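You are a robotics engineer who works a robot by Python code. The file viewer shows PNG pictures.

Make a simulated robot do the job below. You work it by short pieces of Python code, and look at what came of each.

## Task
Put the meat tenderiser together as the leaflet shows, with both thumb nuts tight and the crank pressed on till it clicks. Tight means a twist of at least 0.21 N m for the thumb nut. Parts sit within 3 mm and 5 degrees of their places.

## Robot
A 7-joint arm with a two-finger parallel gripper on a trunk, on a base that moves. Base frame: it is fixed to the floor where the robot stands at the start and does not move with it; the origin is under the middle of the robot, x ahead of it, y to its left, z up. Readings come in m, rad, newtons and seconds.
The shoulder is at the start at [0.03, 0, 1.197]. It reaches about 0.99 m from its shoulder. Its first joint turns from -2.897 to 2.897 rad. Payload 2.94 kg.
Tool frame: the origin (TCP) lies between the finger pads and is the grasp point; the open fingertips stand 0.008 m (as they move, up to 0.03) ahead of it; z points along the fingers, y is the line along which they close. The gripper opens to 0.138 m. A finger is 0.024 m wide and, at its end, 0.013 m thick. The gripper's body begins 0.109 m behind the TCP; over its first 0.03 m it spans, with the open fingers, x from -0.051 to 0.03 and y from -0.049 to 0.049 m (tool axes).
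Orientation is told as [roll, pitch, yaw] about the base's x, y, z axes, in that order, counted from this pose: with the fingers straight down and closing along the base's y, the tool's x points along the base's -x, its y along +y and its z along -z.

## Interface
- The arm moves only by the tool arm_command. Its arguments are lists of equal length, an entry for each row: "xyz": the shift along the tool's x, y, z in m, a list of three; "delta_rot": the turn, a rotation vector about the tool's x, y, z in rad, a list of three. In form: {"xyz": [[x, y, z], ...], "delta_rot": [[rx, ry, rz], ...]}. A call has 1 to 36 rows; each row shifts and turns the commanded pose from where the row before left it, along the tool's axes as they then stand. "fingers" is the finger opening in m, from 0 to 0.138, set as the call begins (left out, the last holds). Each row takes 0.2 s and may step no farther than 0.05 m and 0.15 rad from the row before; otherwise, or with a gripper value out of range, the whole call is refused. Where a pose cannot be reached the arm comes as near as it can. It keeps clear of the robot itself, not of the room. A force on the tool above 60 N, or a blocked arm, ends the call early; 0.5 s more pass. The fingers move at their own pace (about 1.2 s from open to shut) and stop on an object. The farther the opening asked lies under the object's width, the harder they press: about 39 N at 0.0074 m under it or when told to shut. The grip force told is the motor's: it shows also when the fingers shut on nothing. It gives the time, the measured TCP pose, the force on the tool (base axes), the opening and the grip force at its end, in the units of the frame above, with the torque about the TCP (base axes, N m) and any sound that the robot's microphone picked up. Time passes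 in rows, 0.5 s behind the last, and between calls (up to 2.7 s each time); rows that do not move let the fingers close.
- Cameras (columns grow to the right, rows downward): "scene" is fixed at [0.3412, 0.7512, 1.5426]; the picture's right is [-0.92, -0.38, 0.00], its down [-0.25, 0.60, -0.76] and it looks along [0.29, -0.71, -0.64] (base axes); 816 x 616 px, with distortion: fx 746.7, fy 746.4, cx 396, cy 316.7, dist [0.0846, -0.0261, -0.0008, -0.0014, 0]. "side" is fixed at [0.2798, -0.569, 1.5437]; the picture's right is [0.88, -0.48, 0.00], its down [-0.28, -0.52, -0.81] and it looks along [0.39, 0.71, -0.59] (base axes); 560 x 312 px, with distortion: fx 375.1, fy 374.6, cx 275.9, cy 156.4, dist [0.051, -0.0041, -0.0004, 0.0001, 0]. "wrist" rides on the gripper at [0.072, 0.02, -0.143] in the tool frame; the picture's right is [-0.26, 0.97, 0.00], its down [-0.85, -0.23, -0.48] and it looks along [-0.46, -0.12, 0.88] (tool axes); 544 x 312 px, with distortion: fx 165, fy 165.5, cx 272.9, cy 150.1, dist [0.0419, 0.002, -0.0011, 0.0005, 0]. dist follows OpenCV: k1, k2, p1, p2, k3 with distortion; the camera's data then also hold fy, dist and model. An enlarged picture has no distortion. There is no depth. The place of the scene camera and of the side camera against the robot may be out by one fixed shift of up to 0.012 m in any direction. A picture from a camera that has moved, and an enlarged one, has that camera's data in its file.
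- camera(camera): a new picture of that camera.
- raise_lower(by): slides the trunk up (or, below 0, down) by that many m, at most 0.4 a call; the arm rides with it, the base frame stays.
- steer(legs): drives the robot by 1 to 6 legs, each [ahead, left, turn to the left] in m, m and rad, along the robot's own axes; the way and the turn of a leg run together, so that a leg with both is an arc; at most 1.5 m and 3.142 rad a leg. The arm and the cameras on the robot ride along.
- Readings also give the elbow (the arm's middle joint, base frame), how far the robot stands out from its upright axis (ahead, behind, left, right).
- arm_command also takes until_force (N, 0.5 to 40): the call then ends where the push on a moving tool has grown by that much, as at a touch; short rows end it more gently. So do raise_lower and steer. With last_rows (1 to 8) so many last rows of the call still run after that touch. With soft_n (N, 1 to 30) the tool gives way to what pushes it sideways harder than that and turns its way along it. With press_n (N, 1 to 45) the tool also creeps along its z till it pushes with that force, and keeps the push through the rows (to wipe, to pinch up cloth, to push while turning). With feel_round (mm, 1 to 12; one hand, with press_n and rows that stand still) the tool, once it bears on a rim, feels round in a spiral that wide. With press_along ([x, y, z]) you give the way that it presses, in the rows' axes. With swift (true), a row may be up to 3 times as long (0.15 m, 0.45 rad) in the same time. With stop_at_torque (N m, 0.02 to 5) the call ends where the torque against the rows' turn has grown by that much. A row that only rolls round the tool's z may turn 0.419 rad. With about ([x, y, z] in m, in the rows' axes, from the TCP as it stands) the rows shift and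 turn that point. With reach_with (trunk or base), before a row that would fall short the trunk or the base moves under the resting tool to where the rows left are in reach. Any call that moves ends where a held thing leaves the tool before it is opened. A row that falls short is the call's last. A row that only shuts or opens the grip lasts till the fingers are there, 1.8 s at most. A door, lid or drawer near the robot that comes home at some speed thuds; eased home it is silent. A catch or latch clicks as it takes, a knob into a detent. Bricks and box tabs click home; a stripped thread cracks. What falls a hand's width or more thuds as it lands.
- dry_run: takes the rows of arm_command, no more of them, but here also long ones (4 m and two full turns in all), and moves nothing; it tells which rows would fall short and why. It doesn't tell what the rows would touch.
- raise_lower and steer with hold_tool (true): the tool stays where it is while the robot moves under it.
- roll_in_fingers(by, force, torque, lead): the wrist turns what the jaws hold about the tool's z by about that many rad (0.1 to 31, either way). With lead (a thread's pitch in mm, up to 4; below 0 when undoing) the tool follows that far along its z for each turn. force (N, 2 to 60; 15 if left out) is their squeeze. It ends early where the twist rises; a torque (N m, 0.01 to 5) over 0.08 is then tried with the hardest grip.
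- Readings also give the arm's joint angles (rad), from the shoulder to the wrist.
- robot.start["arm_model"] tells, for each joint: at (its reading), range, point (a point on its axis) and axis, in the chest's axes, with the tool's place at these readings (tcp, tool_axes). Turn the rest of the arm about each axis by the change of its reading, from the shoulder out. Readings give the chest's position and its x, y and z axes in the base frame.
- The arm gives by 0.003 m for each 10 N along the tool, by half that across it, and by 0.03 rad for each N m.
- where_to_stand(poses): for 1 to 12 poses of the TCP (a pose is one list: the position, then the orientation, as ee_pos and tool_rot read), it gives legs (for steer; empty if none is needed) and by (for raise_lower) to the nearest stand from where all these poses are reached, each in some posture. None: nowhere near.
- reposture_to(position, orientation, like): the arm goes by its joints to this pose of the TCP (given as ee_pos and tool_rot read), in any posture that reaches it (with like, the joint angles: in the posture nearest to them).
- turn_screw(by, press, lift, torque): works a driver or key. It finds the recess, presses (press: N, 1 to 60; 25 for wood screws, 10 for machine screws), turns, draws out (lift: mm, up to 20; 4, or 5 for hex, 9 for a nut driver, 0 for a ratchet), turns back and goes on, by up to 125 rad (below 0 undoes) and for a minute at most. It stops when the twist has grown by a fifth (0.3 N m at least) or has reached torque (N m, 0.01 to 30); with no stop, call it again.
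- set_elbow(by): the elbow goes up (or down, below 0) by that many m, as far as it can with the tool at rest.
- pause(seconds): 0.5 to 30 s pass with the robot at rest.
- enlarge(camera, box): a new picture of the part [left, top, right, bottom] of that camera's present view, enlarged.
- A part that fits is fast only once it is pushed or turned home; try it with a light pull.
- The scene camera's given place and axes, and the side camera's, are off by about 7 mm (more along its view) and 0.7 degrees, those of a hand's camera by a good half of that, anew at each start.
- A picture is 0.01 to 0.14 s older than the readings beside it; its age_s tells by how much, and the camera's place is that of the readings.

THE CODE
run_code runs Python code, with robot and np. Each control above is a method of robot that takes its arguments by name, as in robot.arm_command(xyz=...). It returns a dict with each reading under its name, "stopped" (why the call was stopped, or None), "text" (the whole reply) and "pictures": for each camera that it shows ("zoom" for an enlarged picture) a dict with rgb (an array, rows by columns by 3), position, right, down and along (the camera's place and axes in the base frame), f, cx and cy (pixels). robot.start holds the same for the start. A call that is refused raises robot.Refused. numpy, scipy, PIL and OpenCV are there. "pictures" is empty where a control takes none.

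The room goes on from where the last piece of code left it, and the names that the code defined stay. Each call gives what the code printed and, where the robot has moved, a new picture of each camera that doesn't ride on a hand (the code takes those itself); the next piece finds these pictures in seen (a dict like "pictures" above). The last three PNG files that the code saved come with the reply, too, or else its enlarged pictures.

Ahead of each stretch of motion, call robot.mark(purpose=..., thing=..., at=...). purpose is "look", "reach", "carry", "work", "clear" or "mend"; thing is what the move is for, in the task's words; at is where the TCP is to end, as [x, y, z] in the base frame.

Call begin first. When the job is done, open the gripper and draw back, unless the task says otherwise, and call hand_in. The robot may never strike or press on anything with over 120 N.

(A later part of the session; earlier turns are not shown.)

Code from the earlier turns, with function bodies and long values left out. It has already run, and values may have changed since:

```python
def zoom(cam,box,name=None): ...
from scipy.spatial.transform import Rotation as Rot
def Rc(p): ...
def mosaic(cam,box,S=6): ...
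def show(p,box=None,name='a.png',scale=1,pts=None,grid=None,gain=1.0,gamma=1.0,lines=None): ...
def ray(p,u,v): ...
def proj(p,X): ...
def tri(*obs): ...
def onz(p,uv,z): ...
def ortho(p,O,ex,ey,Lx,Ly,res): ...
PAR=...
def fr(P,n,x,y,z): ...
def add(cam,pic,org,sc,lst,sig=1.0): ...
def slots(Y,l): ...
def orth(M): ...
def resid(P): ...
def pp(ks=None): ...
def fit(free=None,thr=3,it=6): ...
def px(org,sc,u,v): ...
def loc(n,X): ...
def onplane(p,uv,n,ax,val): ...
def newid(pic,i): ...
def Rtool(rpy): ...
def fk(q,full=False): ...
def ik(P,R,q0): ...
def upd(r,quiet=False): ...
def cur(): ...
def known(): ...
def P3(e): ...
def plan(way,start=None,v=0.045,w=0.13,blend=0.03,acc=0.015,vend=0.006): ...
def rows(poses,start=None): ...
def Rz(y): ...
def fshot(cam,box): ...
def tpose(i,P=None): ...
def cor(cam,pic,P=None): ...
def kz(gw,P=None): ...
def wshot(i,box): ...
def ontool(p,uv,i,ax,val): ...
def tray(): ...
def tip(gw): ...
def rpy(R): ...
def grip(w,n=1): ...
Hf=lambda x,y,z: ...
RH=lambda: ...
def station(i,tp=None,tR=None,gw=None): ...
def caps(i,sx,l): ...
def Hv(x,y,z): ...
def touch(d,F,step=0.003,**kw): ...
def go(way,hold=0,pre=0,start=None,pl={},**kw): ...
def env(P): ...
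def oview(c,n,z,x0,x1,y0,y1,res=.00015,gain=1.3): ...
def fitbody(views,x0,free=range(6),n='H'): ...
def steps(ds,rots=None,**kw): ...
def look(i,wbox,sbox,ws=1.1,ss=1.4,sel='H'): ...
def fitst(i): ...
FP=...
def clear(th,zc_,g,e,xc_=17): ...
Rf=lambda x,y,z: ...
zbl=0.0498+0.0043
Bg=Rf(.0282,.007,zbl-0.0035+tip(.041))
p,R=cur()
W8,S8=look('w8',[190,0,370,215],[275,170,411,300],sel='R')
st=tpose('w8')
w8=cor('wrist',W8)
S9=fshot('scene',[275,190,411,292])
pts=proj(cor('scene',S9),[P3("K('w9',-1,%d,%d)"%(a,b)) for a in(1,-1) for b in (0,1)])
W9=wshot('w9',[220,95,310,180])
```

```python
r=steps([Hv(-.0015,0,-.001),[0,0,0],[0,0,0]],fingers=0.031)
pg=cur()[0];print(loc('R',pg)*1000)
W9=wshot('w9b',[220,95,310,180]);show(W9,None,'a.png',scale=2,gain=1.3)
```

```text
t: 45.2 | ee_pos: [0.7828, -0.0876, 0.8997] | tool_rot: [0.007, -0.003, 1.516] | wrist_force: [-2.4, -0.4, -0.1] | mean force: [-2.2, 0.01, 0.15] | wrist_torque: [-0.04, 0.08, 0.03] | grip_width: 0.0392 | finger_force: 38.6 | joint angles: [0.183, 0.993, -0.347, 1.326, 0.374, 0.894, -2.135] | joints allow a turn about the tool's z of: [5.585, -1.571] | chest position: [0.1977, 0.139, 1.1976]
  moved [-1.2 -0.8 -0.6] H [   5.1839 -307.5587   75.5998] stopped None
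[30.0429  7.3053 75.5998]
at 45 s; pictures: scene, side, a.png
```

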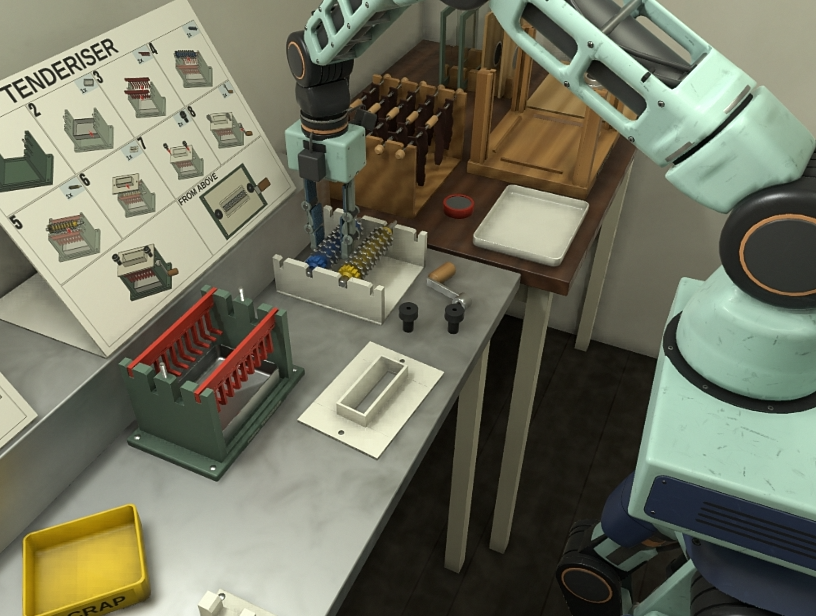

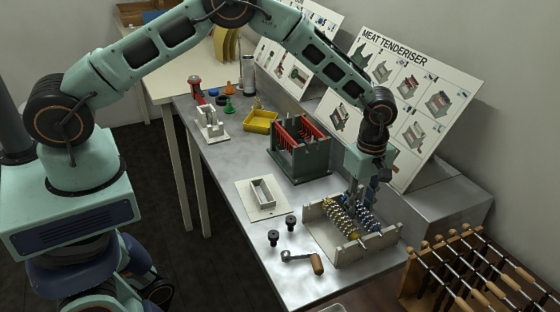

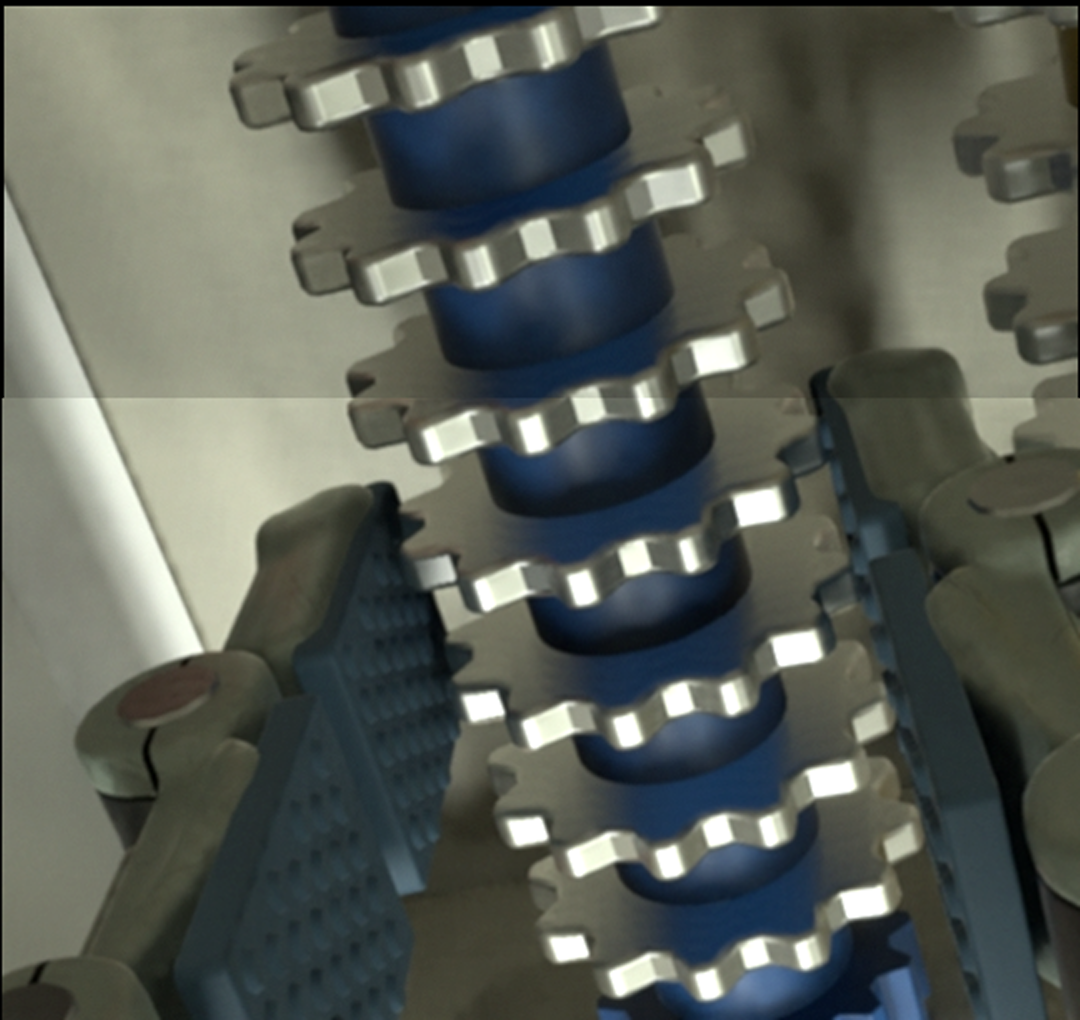

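```python
th=np.radians(25)
def RT(th): return Rot.from_rotvec(-th*Hv(0,1,0)).as_matrix()@RH()
print(RT(th)[:,2])
rol=np.array([0.0073,0,0.0215])  # roller centre in tool
def tcp_for(Xh,R,rol): return Hf(*Xh)-R@rol
robot.mark(purpose='carry',thing='blue roller',at=tcp_for((.017,0,.117),RT(th),rol).tolist())
r=steps([[-.0005,0,.004],[0,0,.008],[0,0,.012],[0,0,.011]])
W10=wshot('w10',[220,95,310,180]);show(W10,None,'a.png',scale=2,gain=1.3)
p=zoom('scene',[275,180,411,282])
```

```text
[ 0.422  -0.0235 -0.9063]
t: 46.4 | ee_pos: [0.7825, -0.0863, 0.9344] | tool_rot: [0.005, -0.003, 1.515] | wrist_force: [0.1, 0.4, -3.3] | wrist_torque: [0.0, -0.02, 0.02] | grip_width: 0.0392 | finger_force: 37.5 | joint angles: [0.178, 0.93, -0.354, 1.332, 0.351, 0.946, -2.122] | joints allow a turn about the tool's z of: [5.585, -1.571] | chest position: [0.1982, 0.1389, 1.1976]
  moved [-0.3  1.3 34.7] H [   4.8122 -306.2774  110.2998] stopped None
at 46 s; pictures: scene, side, a.png
```

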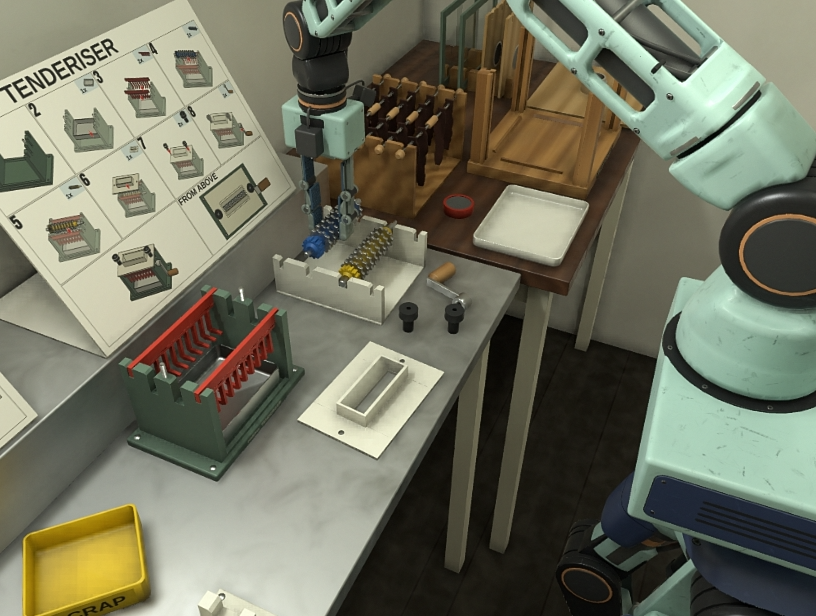

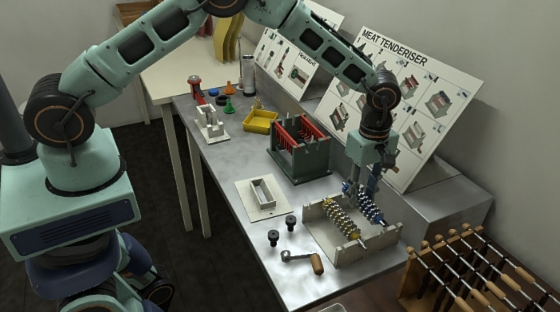

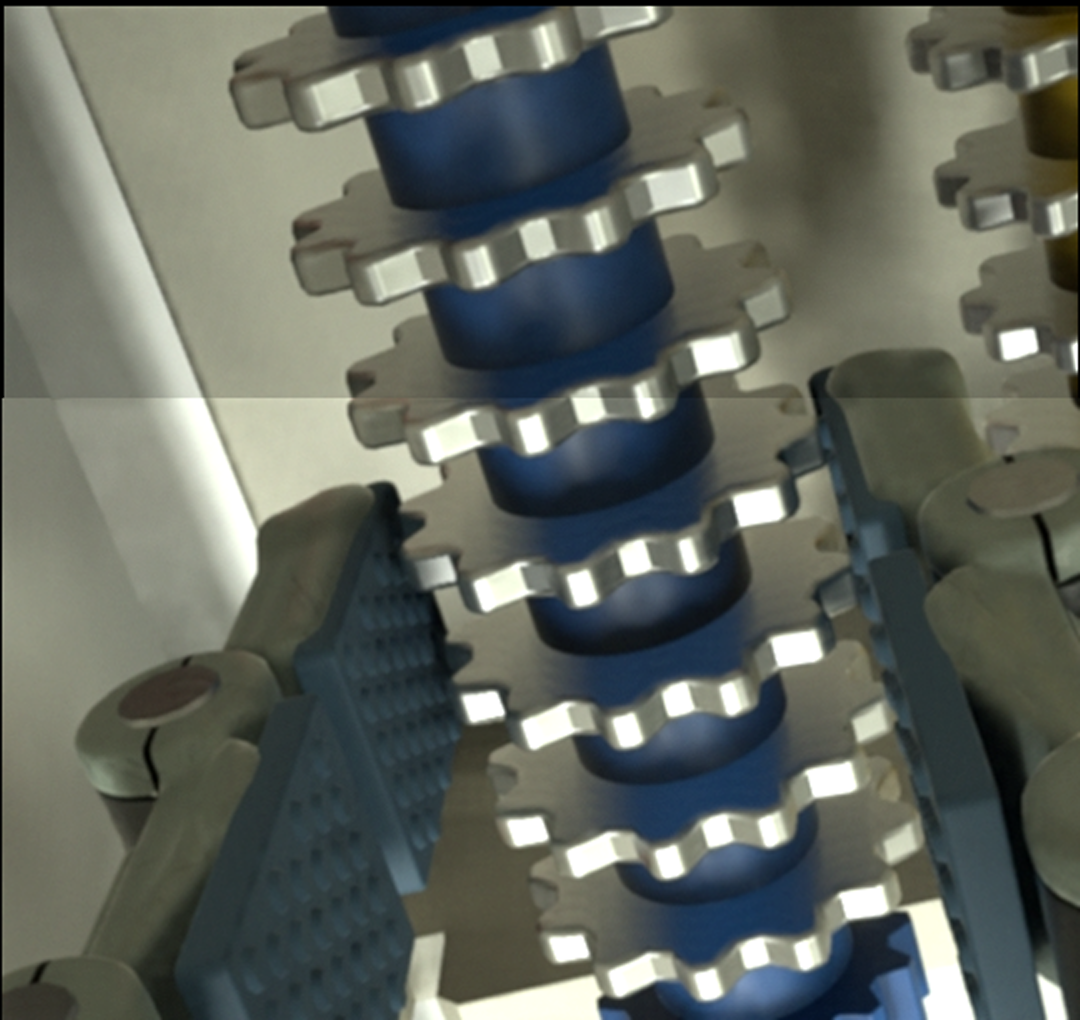

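```python
p,R=cur();Rt_=RT(th)
A=tcp_for((.017,0,.185),Rt_,rol);Bq=tcp_for((.017,0,.143),Rt_,rol)
r=go([([p[0],p[1]+.02,A[2]],None),(A,Rt_),(Bq,Rt_)],pl=dict(blend=[0.08,0.02],v=0.035,acc=0.01))
W11,S11=look('w11',[190,0,390,235],[125,255,275,400])
print(loc('H',cur()[0]+cur()[1]@rol)*1000)
```

```text
t: 50.0 | ee_pos: [0.8018, 0.2237, 0.9845] | tool_rot: [-0.439, 0.003, 1.515] | wrist_force: [0.5, -0.1, -3.6] | wrist_torque: [0.02, -0.02, 0.04] | grip_width: 0.0392 | finger_force: 37.8 | joint angles: [-0.487, 0.595, -0.367, 1.901, 0.316, 0.262, -1.578] | joints allow a turn about the tool's z of: [5.236, -2.618] | chest position: [0.1986, 0.1408, 1.1973]
  rows 15 err mm [-1.2053 -2.9216 -2.0858] stopped None
[ 16.0089  -3.0447 140.9605]
at 50 s; pictures: scene, side, a.png, b.png
```

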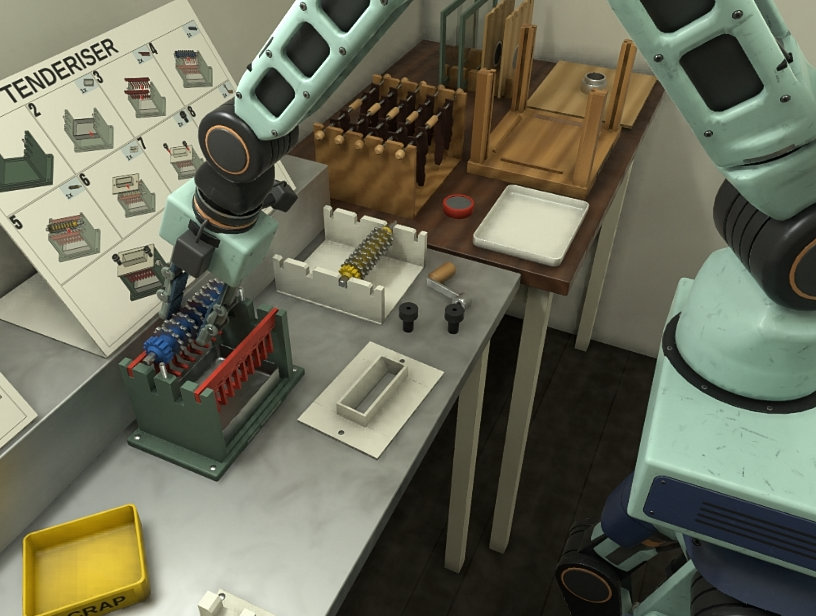

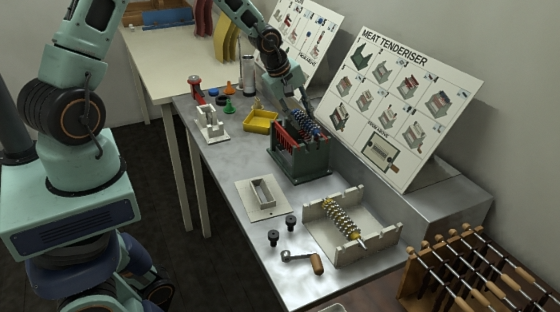

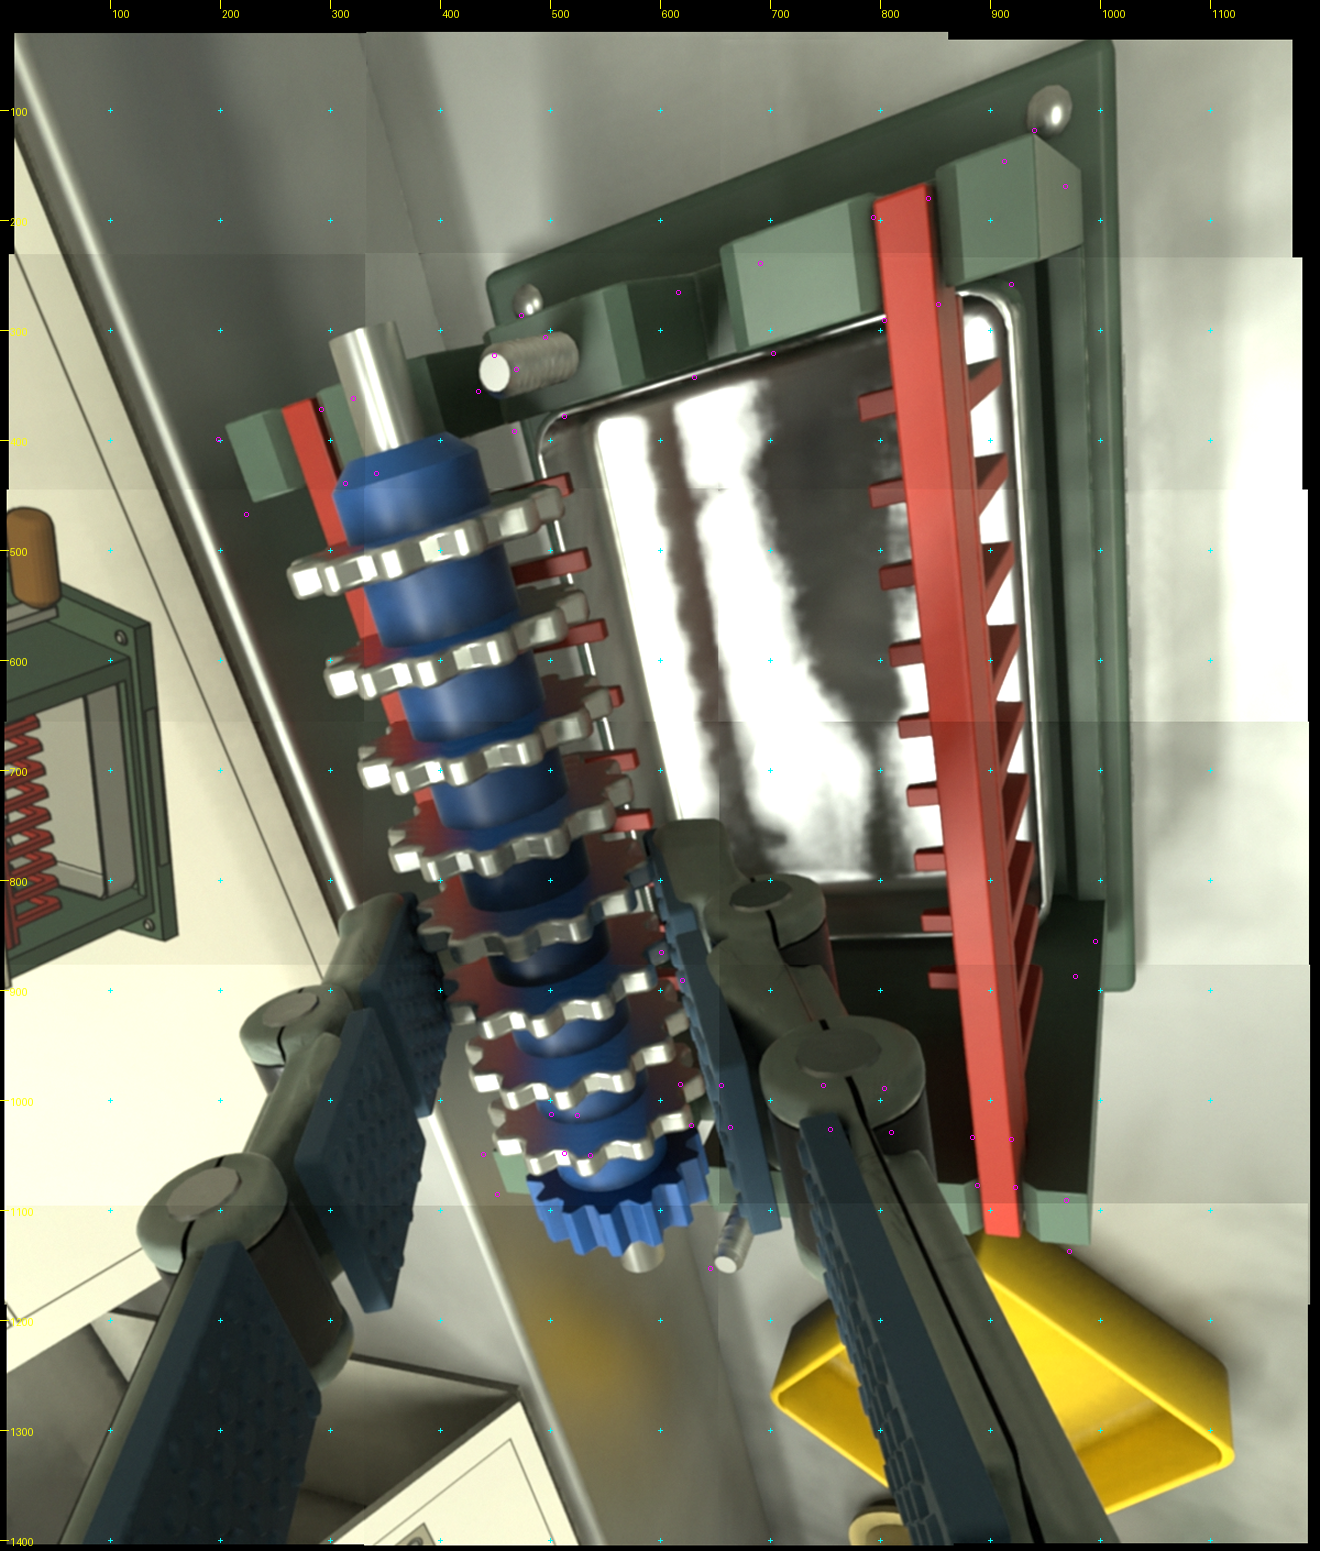

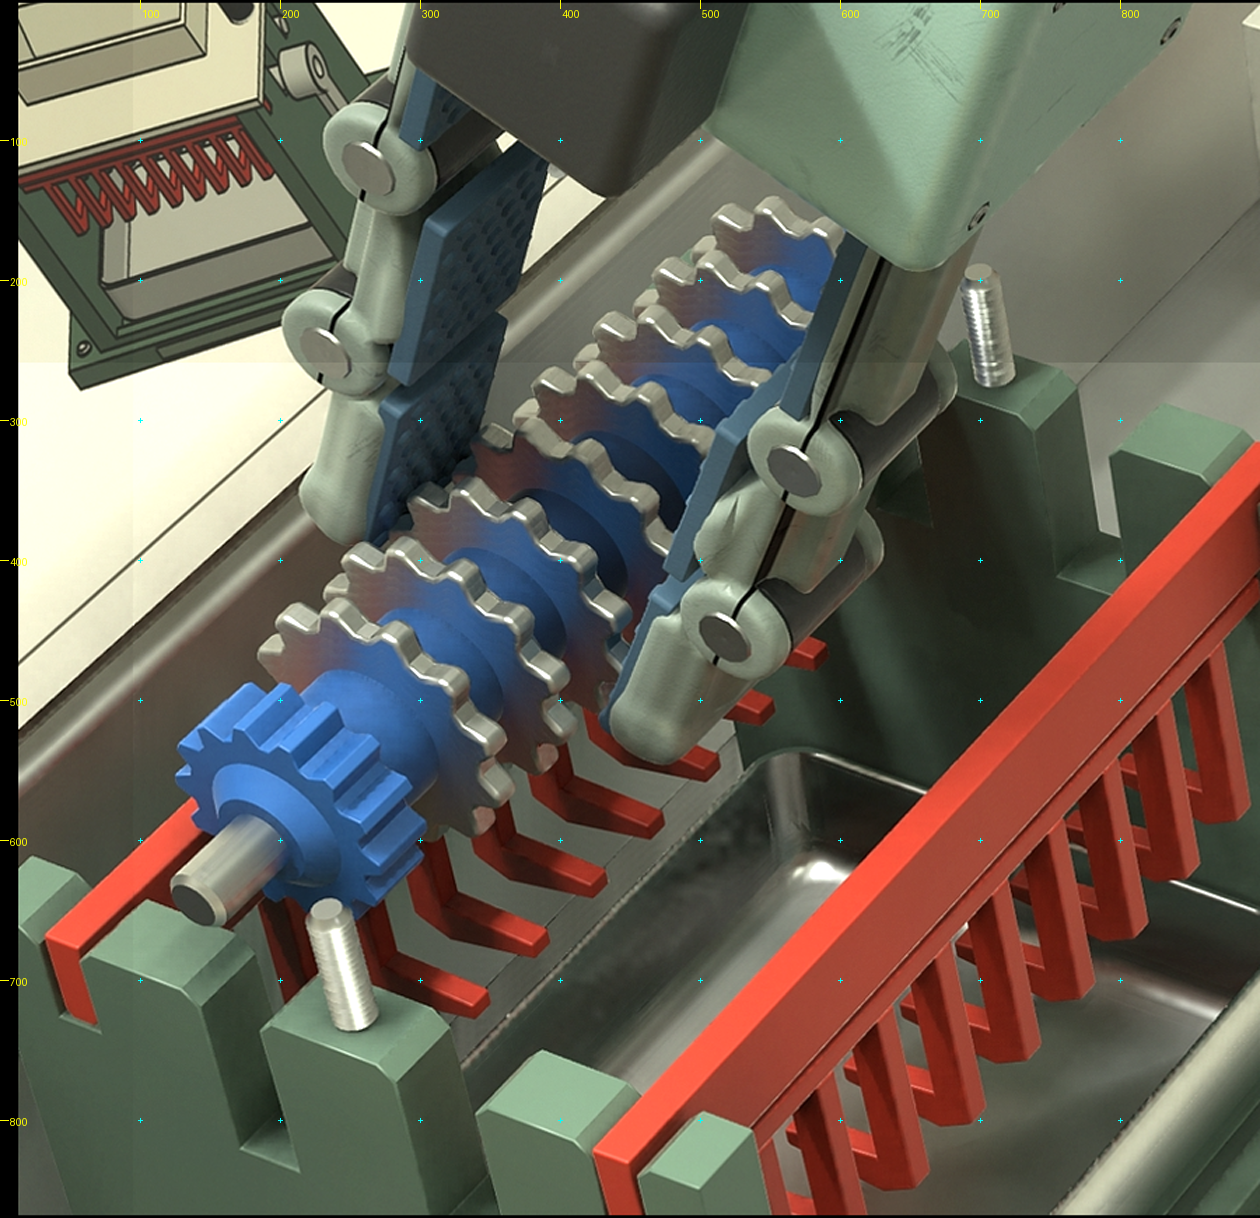

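```python
add('wrist',W11,(0,0),1.1,[('H(-a,-yo,h)',(1033,133)),('H(-a,-yi,h)',(1040,260)),('H(a,-yo,h)',(225,427)),('H(a,-yi,h)',(253,502)),('H(0,-ys,zs)',(494,372)),('H(0,ys,zs)',(725,1264)),('H(-a,yi,h)',(1087,1194)),('H(-a,yo,h)',(1089,1245)),('H(-sx,-sy,sz)',(1050,109)),('H(sx,-sy,sz)',(527,302))],1.0)
add('wrist',W11,(0,0),1.1,caps('w11',1,[(205,1193),(293,1007),(838,1052),(761,894)]),2)
add('scene',S11,(0,0),1.4,caps('w11',-1,[(368,169),(325,353),(795,472),(725,638)]),2)
fit();pp(['zt','Hx','Hy','Ht']+[k for k in PAR if k[0]=='k' or k[:3] in('w11','wri')]);print(tip(.04),tip(.138))
st=tpose('w11');w=cor('wrist',W11);s=cor('scene',S11)
zr=tip(.039)-0.0036
for uv in [(363,331),(402,445),(287,580),(563,497)]:
    q=ontool(w,px((0,0),1.1,*uv),'w11',2,zr);print(q*1000,loc('H',st[0]+st[1]@q)*1000)
q=ontool(s,px((0,0),1.4,193,905),'w11',2,zr);print(q*1000,loc('H',st[0]+st[1]@q)*1000)
print(Rot.from_matrix(st[1]@RT(th).T).as_rotvec())
```

```text
rms 0.6402550756797818
zt=820.6±1.9; Hx=794.5±0.4; Hy=219.6±0.4; Ht=-55.4±0.9; wristpx=0.5±0.1; wristpy=-4.5±0.9; wristpz=0.1±1.6; wristrx=-0.1±0.9; wristry=4.3±0.8; wristrz=0.6±0.5; kx=13.4±0.1; ky=13.6±0.1; kd=40.0±0.1; kz0=-71.9±2.0; kL=64.0±0.7; ky0=34.5±0.3; kym=1.0±0.1; w11px=1.4±0.8; w11py=1.1±0.4; w11pz=-0.4±0.4; w11rx=5.0±1.2; w11ry=2.1±1.1; w11rz=-1.0±1.0
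0.02876802330919368 0.006982488490635132
[90.0553 -0.0491 25.159 ] [ 19.0191 -84.4002 140.5703]
[76.097   0.5403 25.159 ] [ 18.5041 -70.4407 140.3469]
[ 63.986  -21.0819  25.159 ] [ 38.1146 -58.3733 149.5122]
[64.0605 20.0478 25.159 ] [  0.8428 -58.3648 132.1204]
[-73.778   -0.1868  25.159 ] [ 19.3676  79.4324 140.9314]
[ 0.0018 -0.0004 -0.0014]
at 50 s; pictures: none, as the robot has not moved
```

```python
r=steps([Hv(-.0015,.0018,-.0015),Hv(-.0007,.0007,-.003)]+[Hv(0,0,-.0045)]*3+[Hv(0,0,-.003),Hv(0,0,-.0022)],until_force=5)
station('w12');S12=fshot('scene',[125,270,275,400])
pts=proj(cor('scene',S12),[P3("K('w12',-1,%d,%d)"%(a,b)) for a in(1,-1) for b in (0,1)]+[Hf(.017,.082,.117)])
show(S12,None,'b.png',scale=1.4,gain=1.3,pts=pts)
p=zoom('side',[250,105,343,157])
```

```text
t: 51.7 | ee_pos: [0.8014, 0.2267, 0.9615] | tool_rot: [-0.445, 0.004, 1.517] | wrist_force: [4.2, 0.7, -3.8] | wrist_torque: [0.04, -0.02, 0.14] | grip_width: 0.0392 | finger_force: 38.1 | joint angles: [-0.468, 0.634, -0.332, 1.913, 0.323, 0.202, -1.58] | joints allow a turn about the tool's z of: [5.411, -2.793] | chest position: [0.1989, 0.1408, 1.1973]
  moved [ -0.4   3.  -23. ] H [  6.517    7.4495 140.9201] stopped None
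at 52 s; pictures: scene, side, b.png
```

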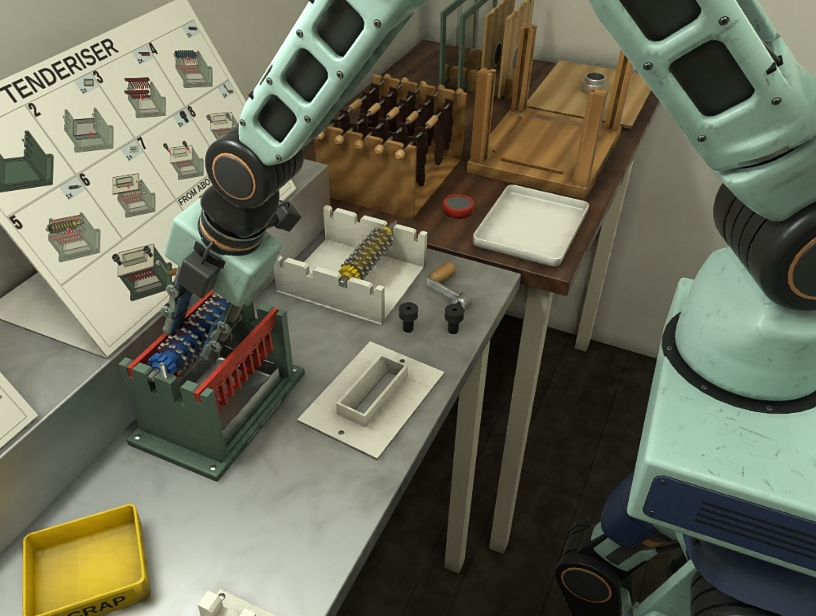

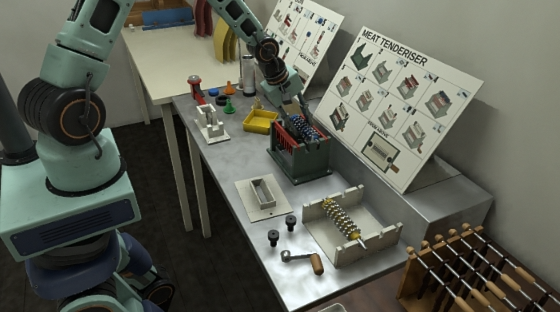

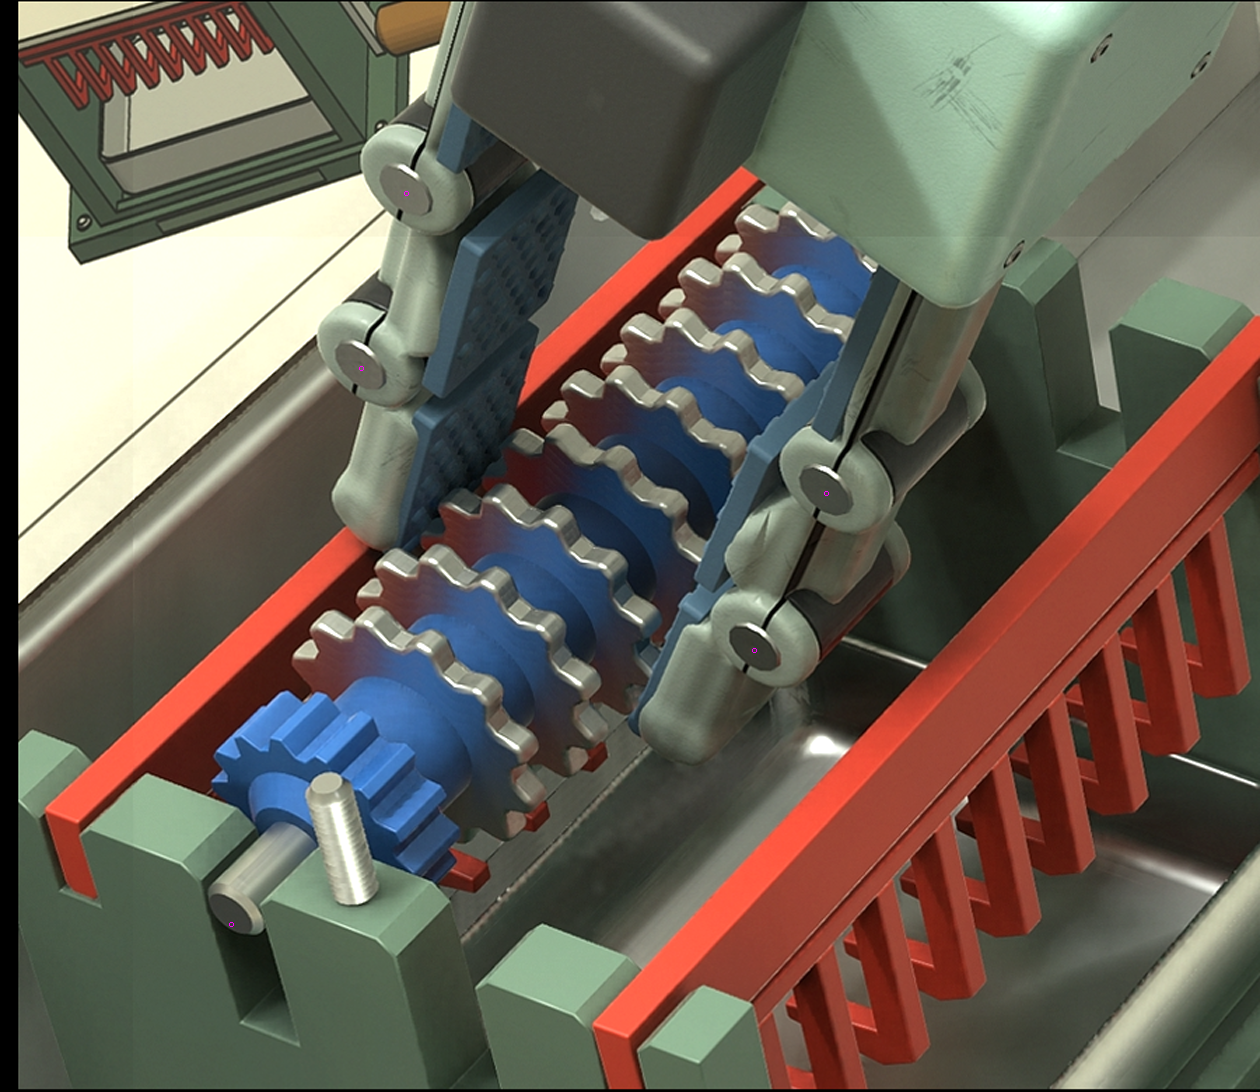

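```python
r=steps([Hv(.0008,-.0003,-.001),[0,0,0],[0,0,0]],fingers=0.053)
p=zoom('scene',[125,290,261,393])
```

```text
t: 52.4 | ee_pos: [0.8002, 0.2267, 0.9617] | tool_rot: [-0.445, 0.004, 1.517] | wrist_force: [0.4, 0.4, 0.6] | mean force: [0.31, -0.09, -0.33] | wrist_torque: [0.04, 0.0, 0.02] | grip_width: 0.0528 | finger_force: 0.1 | joint angles: [-0.466, 0.637, -0.328, 1.911, 0.323, 0.199, -1.578] | joints allow a turn about the tool's z of: [5.411, -2.793] | chest position: [0.1982, 0.1408, 1.1973]
  moved [-1.2  0.   0.2] H [  5.3189   7.383  141.1201] stopped None
at 52 s; pictures: scene, side, 351_zoom.png
```

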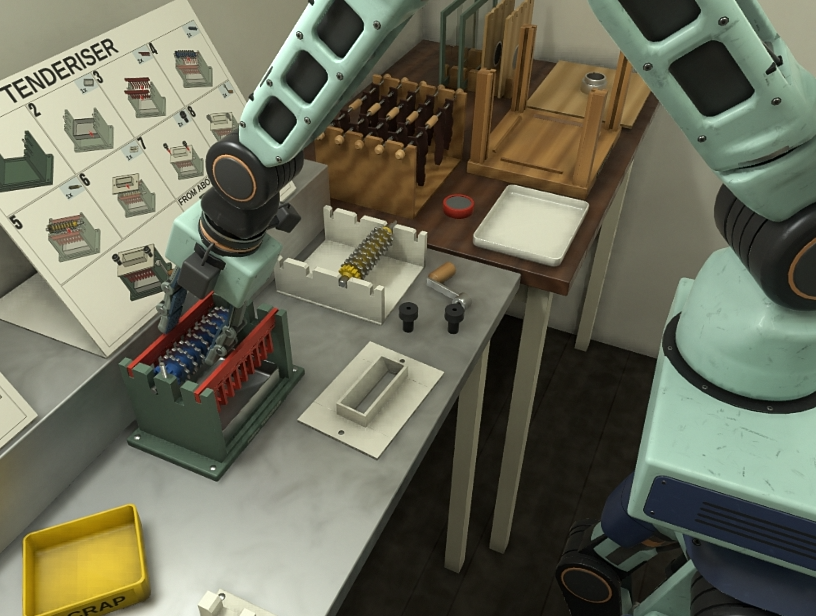

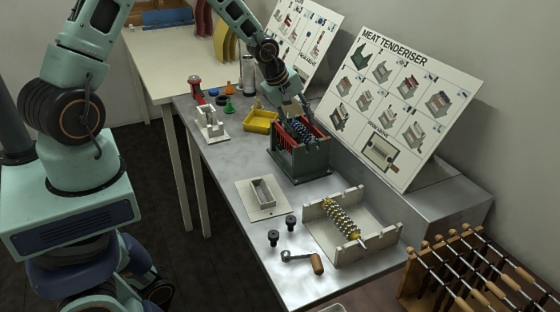

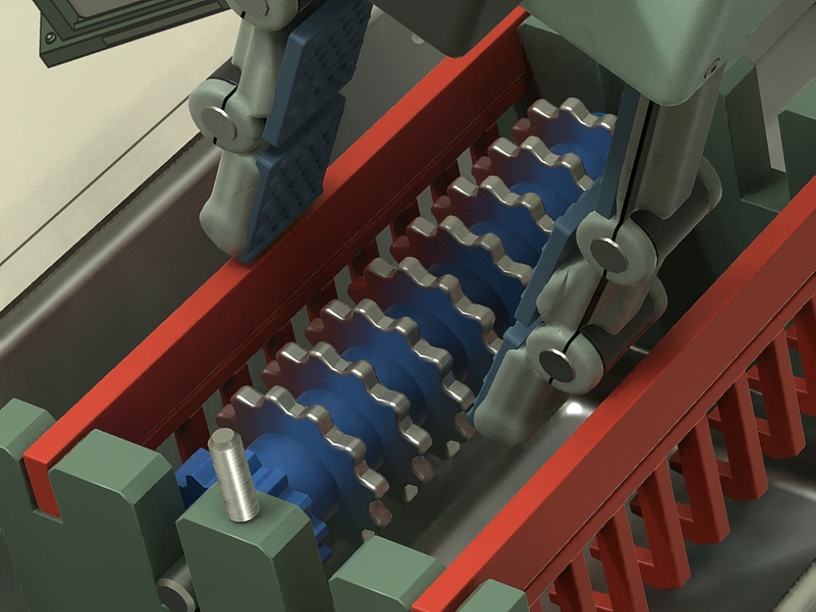

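```python
p,R=cur()
Yg=Rf(-.0273,.0005,0.0557-0.003+tip(.040))
robot.mark(purpose='reach',thing='yellow roller',at=Yg.tolist())
# the commanded lean is about 0.006 rad less than the one read
r=go([(p+Hv(-.004,0,.08),None),(Yg+[0,0,0.11],RH()),(Yg+[0,0,.001],RH())],start=(p,RT(th+0.002)),pl=dict(blend=[0.035,0.06],vend=0.003,acc=0.011))
print(loc('R',cur()[0])*1000)
W13,S13=look('w13',[190,0,370,215],[305,190,441,293],sel='R')
```

```text
t: 55.8 | ee_pos: [0.7239, -0.0908, 0.9026] | tool_rot: [-0.003, 0.001, 1.516] | wrist_force: [0.6, 0.5, 1.3] | wrist_torque: [0.02, 0.02, -0.01] | grip_width: 0.0528 | finger_force: 0.1 | joint angles: [0.19, 0.866, -0.354, 1.587, 0.393, 0.756, -2.231] | joints allow a turn about the tool's z of: [5.76, -1.745] | chest position: [0.1983, 0.1407, 1.1975]
  rows 15 err mm [-1.1163  0.4743 -0.4479] stopped None
[-28.4405   0.9127  82.0201]
at 56 s; pictures: scene, side, a.png, b.png
```

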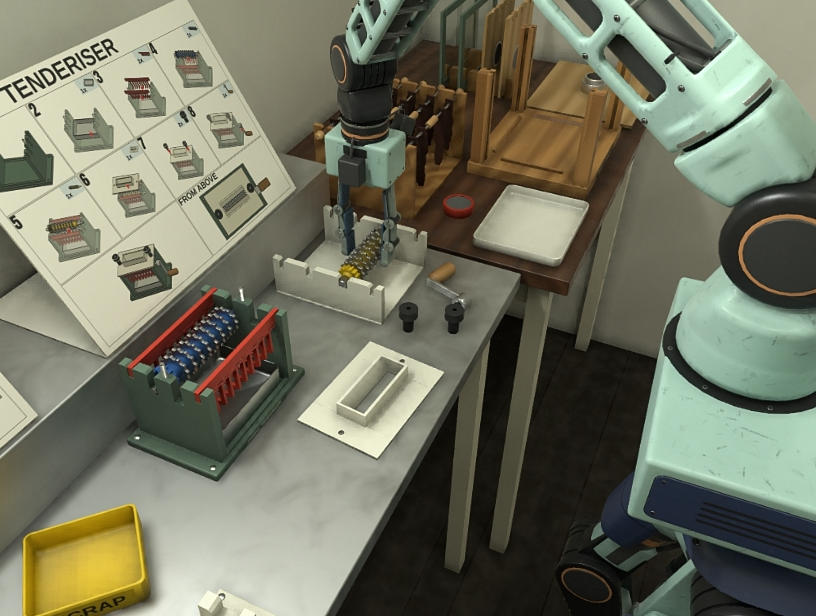

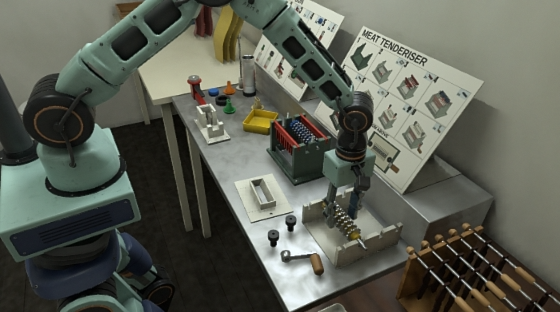

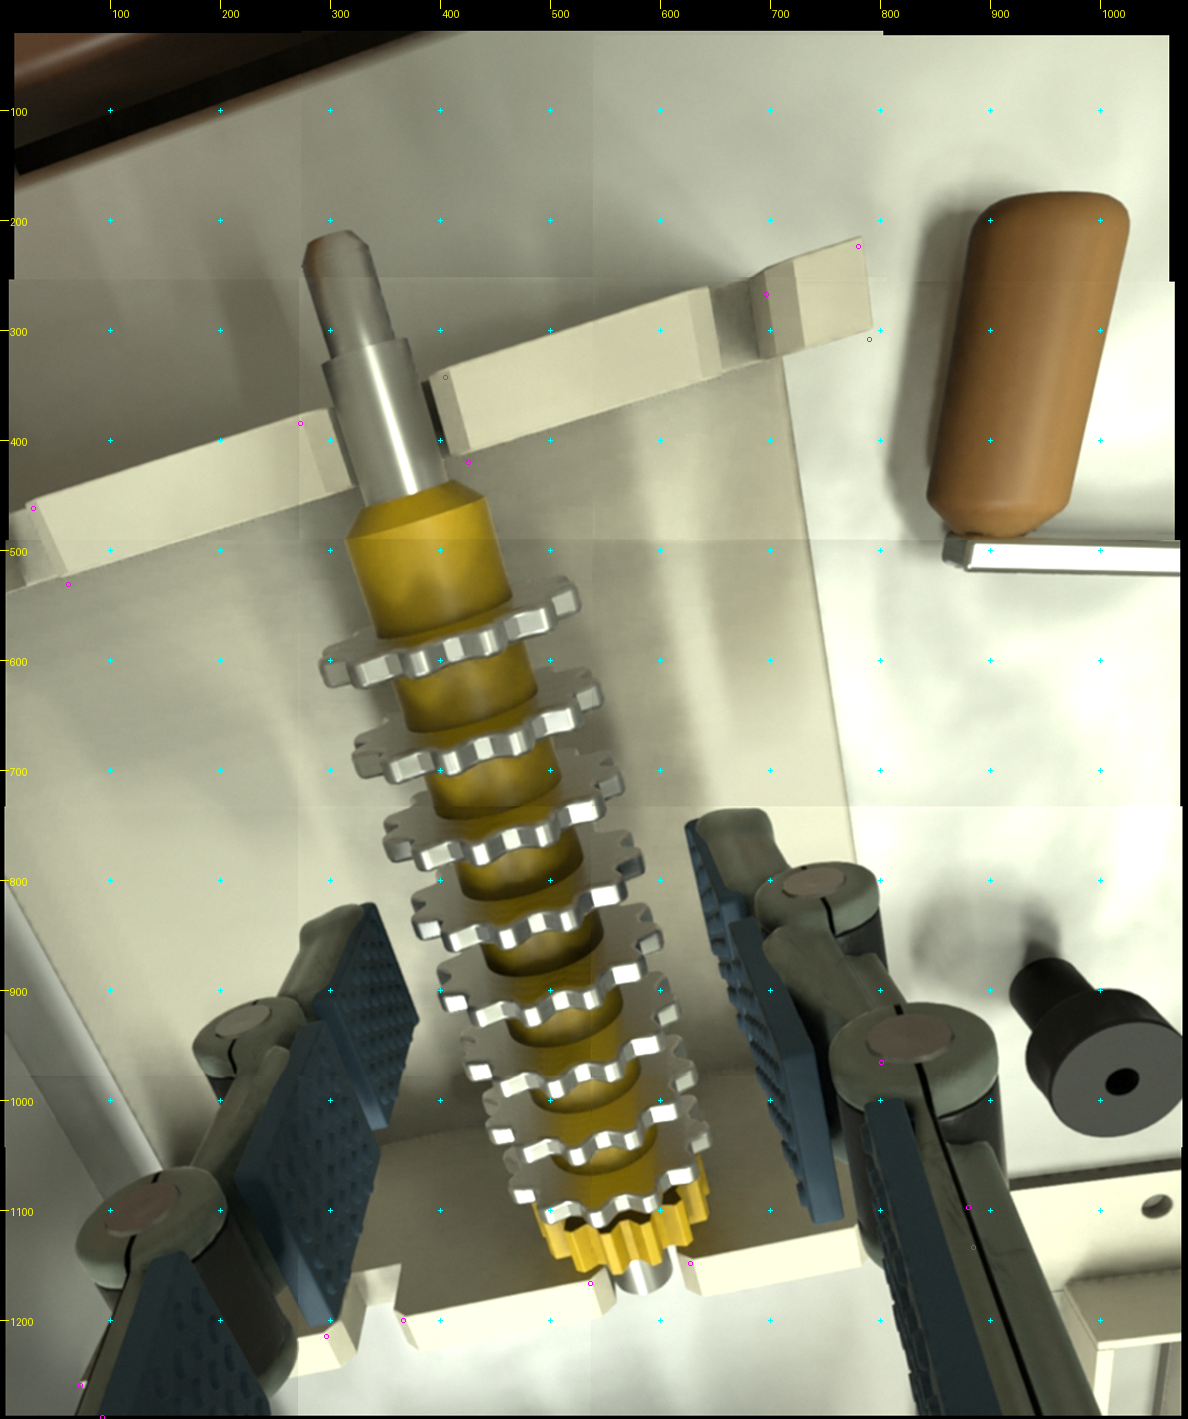

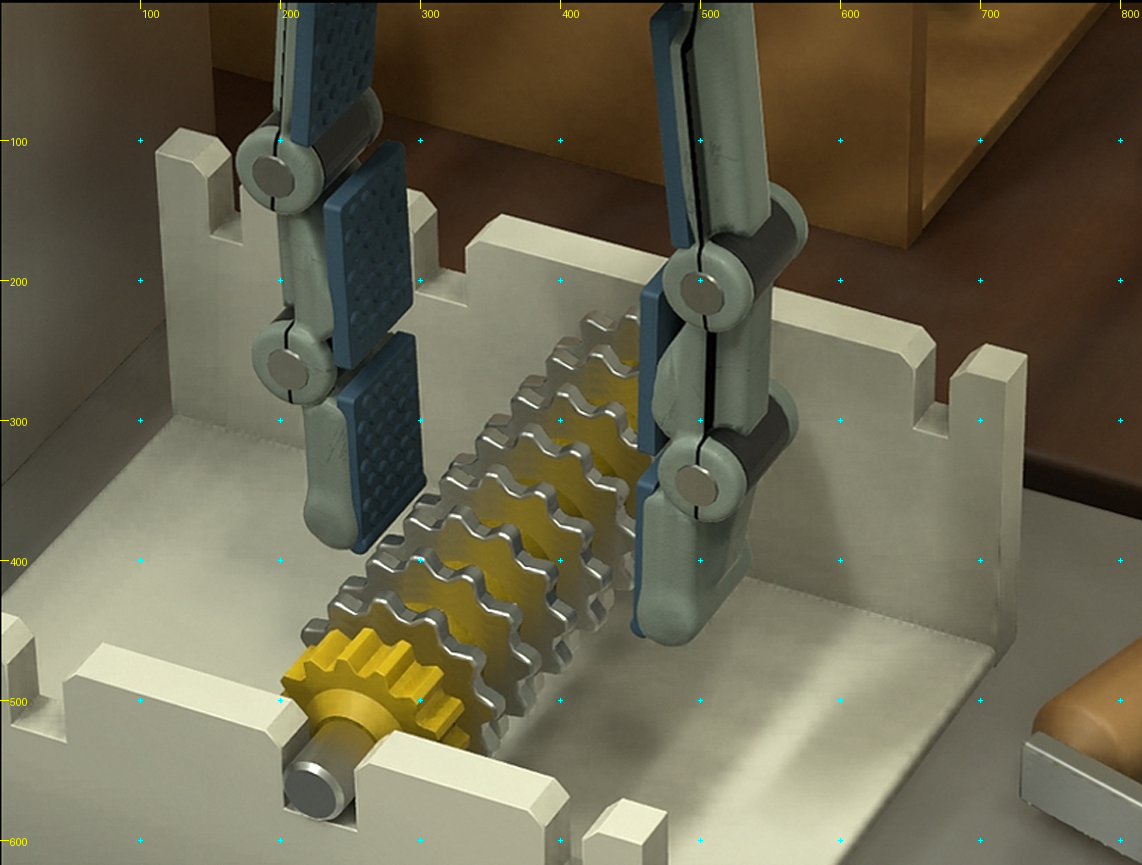

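```python
add('scene',S13,(0,0),1.4,caps('w13',-1,[(274,176),(288,370),(702,294),(696,485)]),1.5)
add('wrist',W13,(0,0),1.1,caps('w13',1,[(142,1208),(243,1023),(908,1037),(814,883)]),1.5)
add('wrist',W13,(0,0),1.1,[('R(rxb-rwb,-ryo,rh)',(31,501)),('R(rxb-rwb,-ryi,rh)',(67,575)),('R(-rxb+rwy,-ryo,rh)',(301,413)),('R(-rxb-rwy,-ryo,rh)',(448,368)),('R(-rxb-rwy,-ryi,rh)',(469,453)),('R(-ra,-ryo,rh)',(861,235)),('R(-ra,-ryi,rh)',(873,329)),('R(rxb-rwb,ryi,rh)',(403,1317)),('R(-rxb+rwy,ryi,rh)',(591,1278)),('R(-rxb-rwy,ryi,rh)',(692,1259)),('V(N1x,N1y,zt+nh)',(1122,1081)),('L(0,-ys,lt)',(1157,1205))])
fit();st=tpose('w13');print(loc('R',st[0])*1000,rpy(st[1])-[0,0,np.pi/2+PAR['Rt']],tip(.0392),PAR['zt'])
w=cor('wrist',W13);zr=loc('R',st[0])[2]-.0557
for uv in [(329,236),(365,351),(407,494),(319,668),(581,598),(644,1290)]:
    q=px((0,0),1.1,*uv);print(ontool(w,q,'w13',2,zr)*1000,onplane(w,q,'R',2,.0557)*1000)
print(onplane(cor('scene',S13),px((0,0),1.4,311,795),'R',1,.0824)*1000)
W13b=wshot('w13',[310,10,470,200]);show(W13b,None,'a.png',scale=1.1,grid=100)
```

```text
rms 0.6493619895475042
[-27.9901   1.9346  82.0685] [-0.0024 -0.0005  0.0003] 0.028738039316725632 0.8205110614741616
[101.0688  -0.8321  26.3685] [-27.0696 -99.1147  55.7   ]
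[87.973  -0.7096 26.3685] [-27.1953 -86.023   55.7   ]
[70.1229 -0.9152 26.3685] [-26.9941 -68.1767  55.7   ]
[ 50.9723 -21.3959  26.3685] [ -6.508  -49.0146  55.7   ]
[50.3002 19.1262 26.3685] [-47.0386 -48.3696  55.7   ]
[-83.5714  -2.0496  26.3685] [-25.8967  85.5611  55.7   ]
[-27.2185  82.4     55.5103]
at 56 s; pictures: a.png
```

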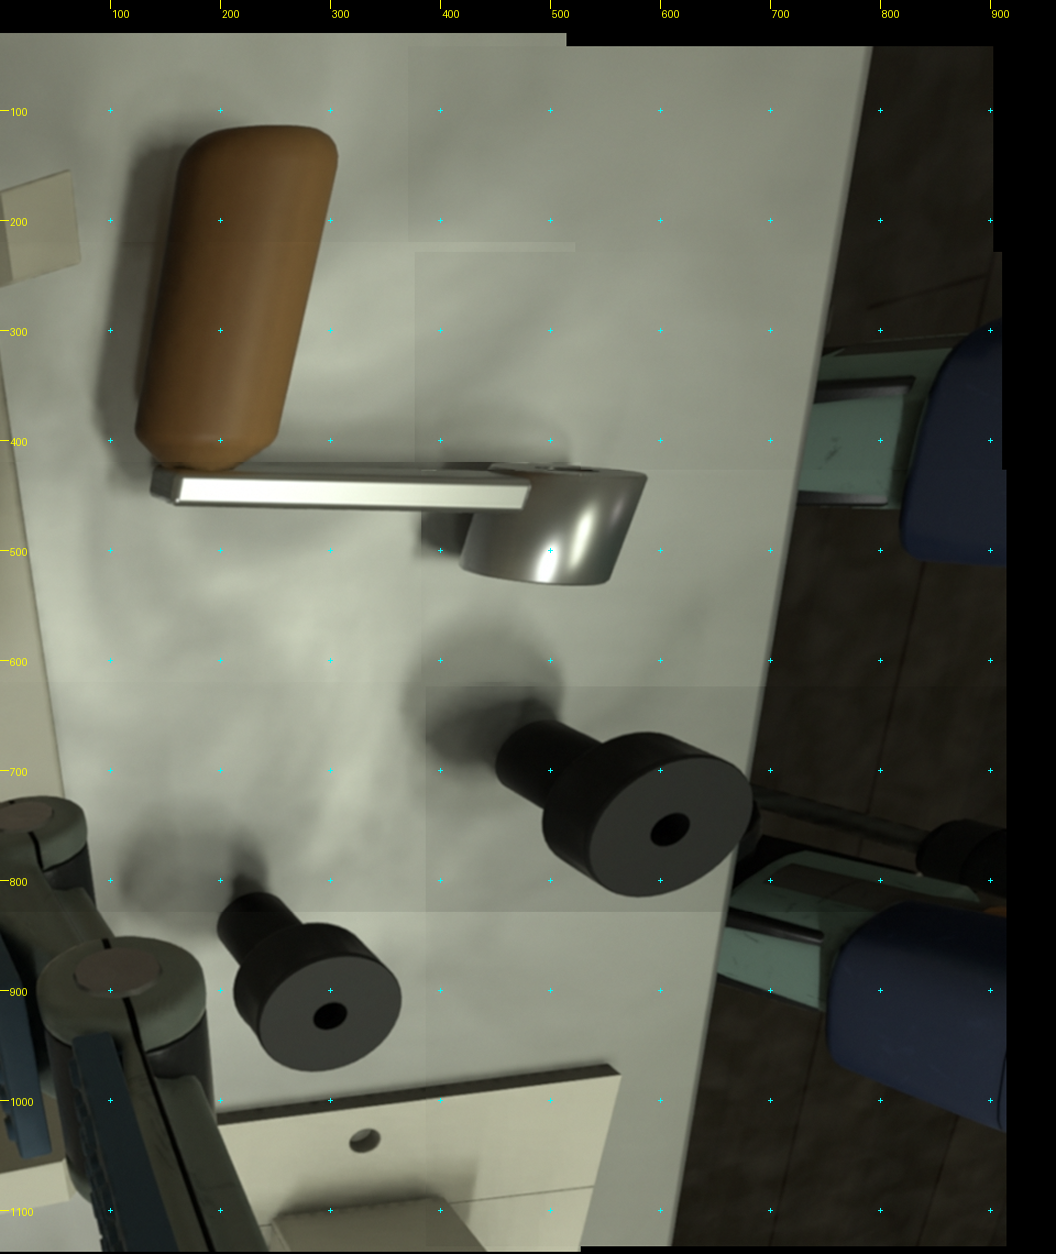

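```python
def clearY(th,zc_,g,e):
    n=np.array([np.cos(th),np.sin(th)]);d=np.array([np.sin(th),-np.cos(th)]);out=[]
    for s in (1,-1):
        P=np.array([-17,zc_])+s*(g/2+FP[:,:1])*n+(e-FP[:,1:])*d
        dx=np.maximum(np.abs(np.abs(P[:,0])-46)-2.8,0);dz=np.maximum(P[:,1]-123.2,0)
        out.append(min(np.hypot(dx,dz).min(),(np.hypot(P[:,0]-17,P[:,1]-99.3)-20.4).min()))
    return out
for t_ in (0,-5,-8,-10,-12,-15,-20):
    t=np.radians(t_);e=3.2;g=2*(20.6+e*abs(np.sin(t)))/np.cos(t)+1.5
    for z in np.arange(135,98,-.25):
        if min(clearY(t,z,40.,e)+clearY(t,z,g,e))<0.7: break
    z+=.25;print(t_,round(g,1),'centre',z,'drop',z-99.3,np.round(clearY(t,z,40.,e)+clearY(t,z,g,e),1))
```

```text
0 42.7 centre 127.25 drop 27.950000000000003 [5.3 0.8 5.  0.8]
-5 43.4 centre 125.5 drop 26.200000000000003 [1.3 1.4 0.7 1.6]
-8 44.0 centre 127.25 drop 27.950000000000003 [1.6 4.6 0.9 4.5]
-10 44.5 centre 128.25 drop 28.950000000000003 [1.7 6.5 0.8 6.3]
-12 45.0 centre 129.25 drop 29.950000000000003 [1.8 8.3 0.7 8.2]
-15 45.9 centre 131.0 drop 31.700000000000003 [ 2.2 11.1  0.8 11.4]
-20 47.7 centre 134.0 drop 34.7 [ 3.  16.   0.9 16.7]
at 56 s; pictures: none, as the robot has not moved
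```

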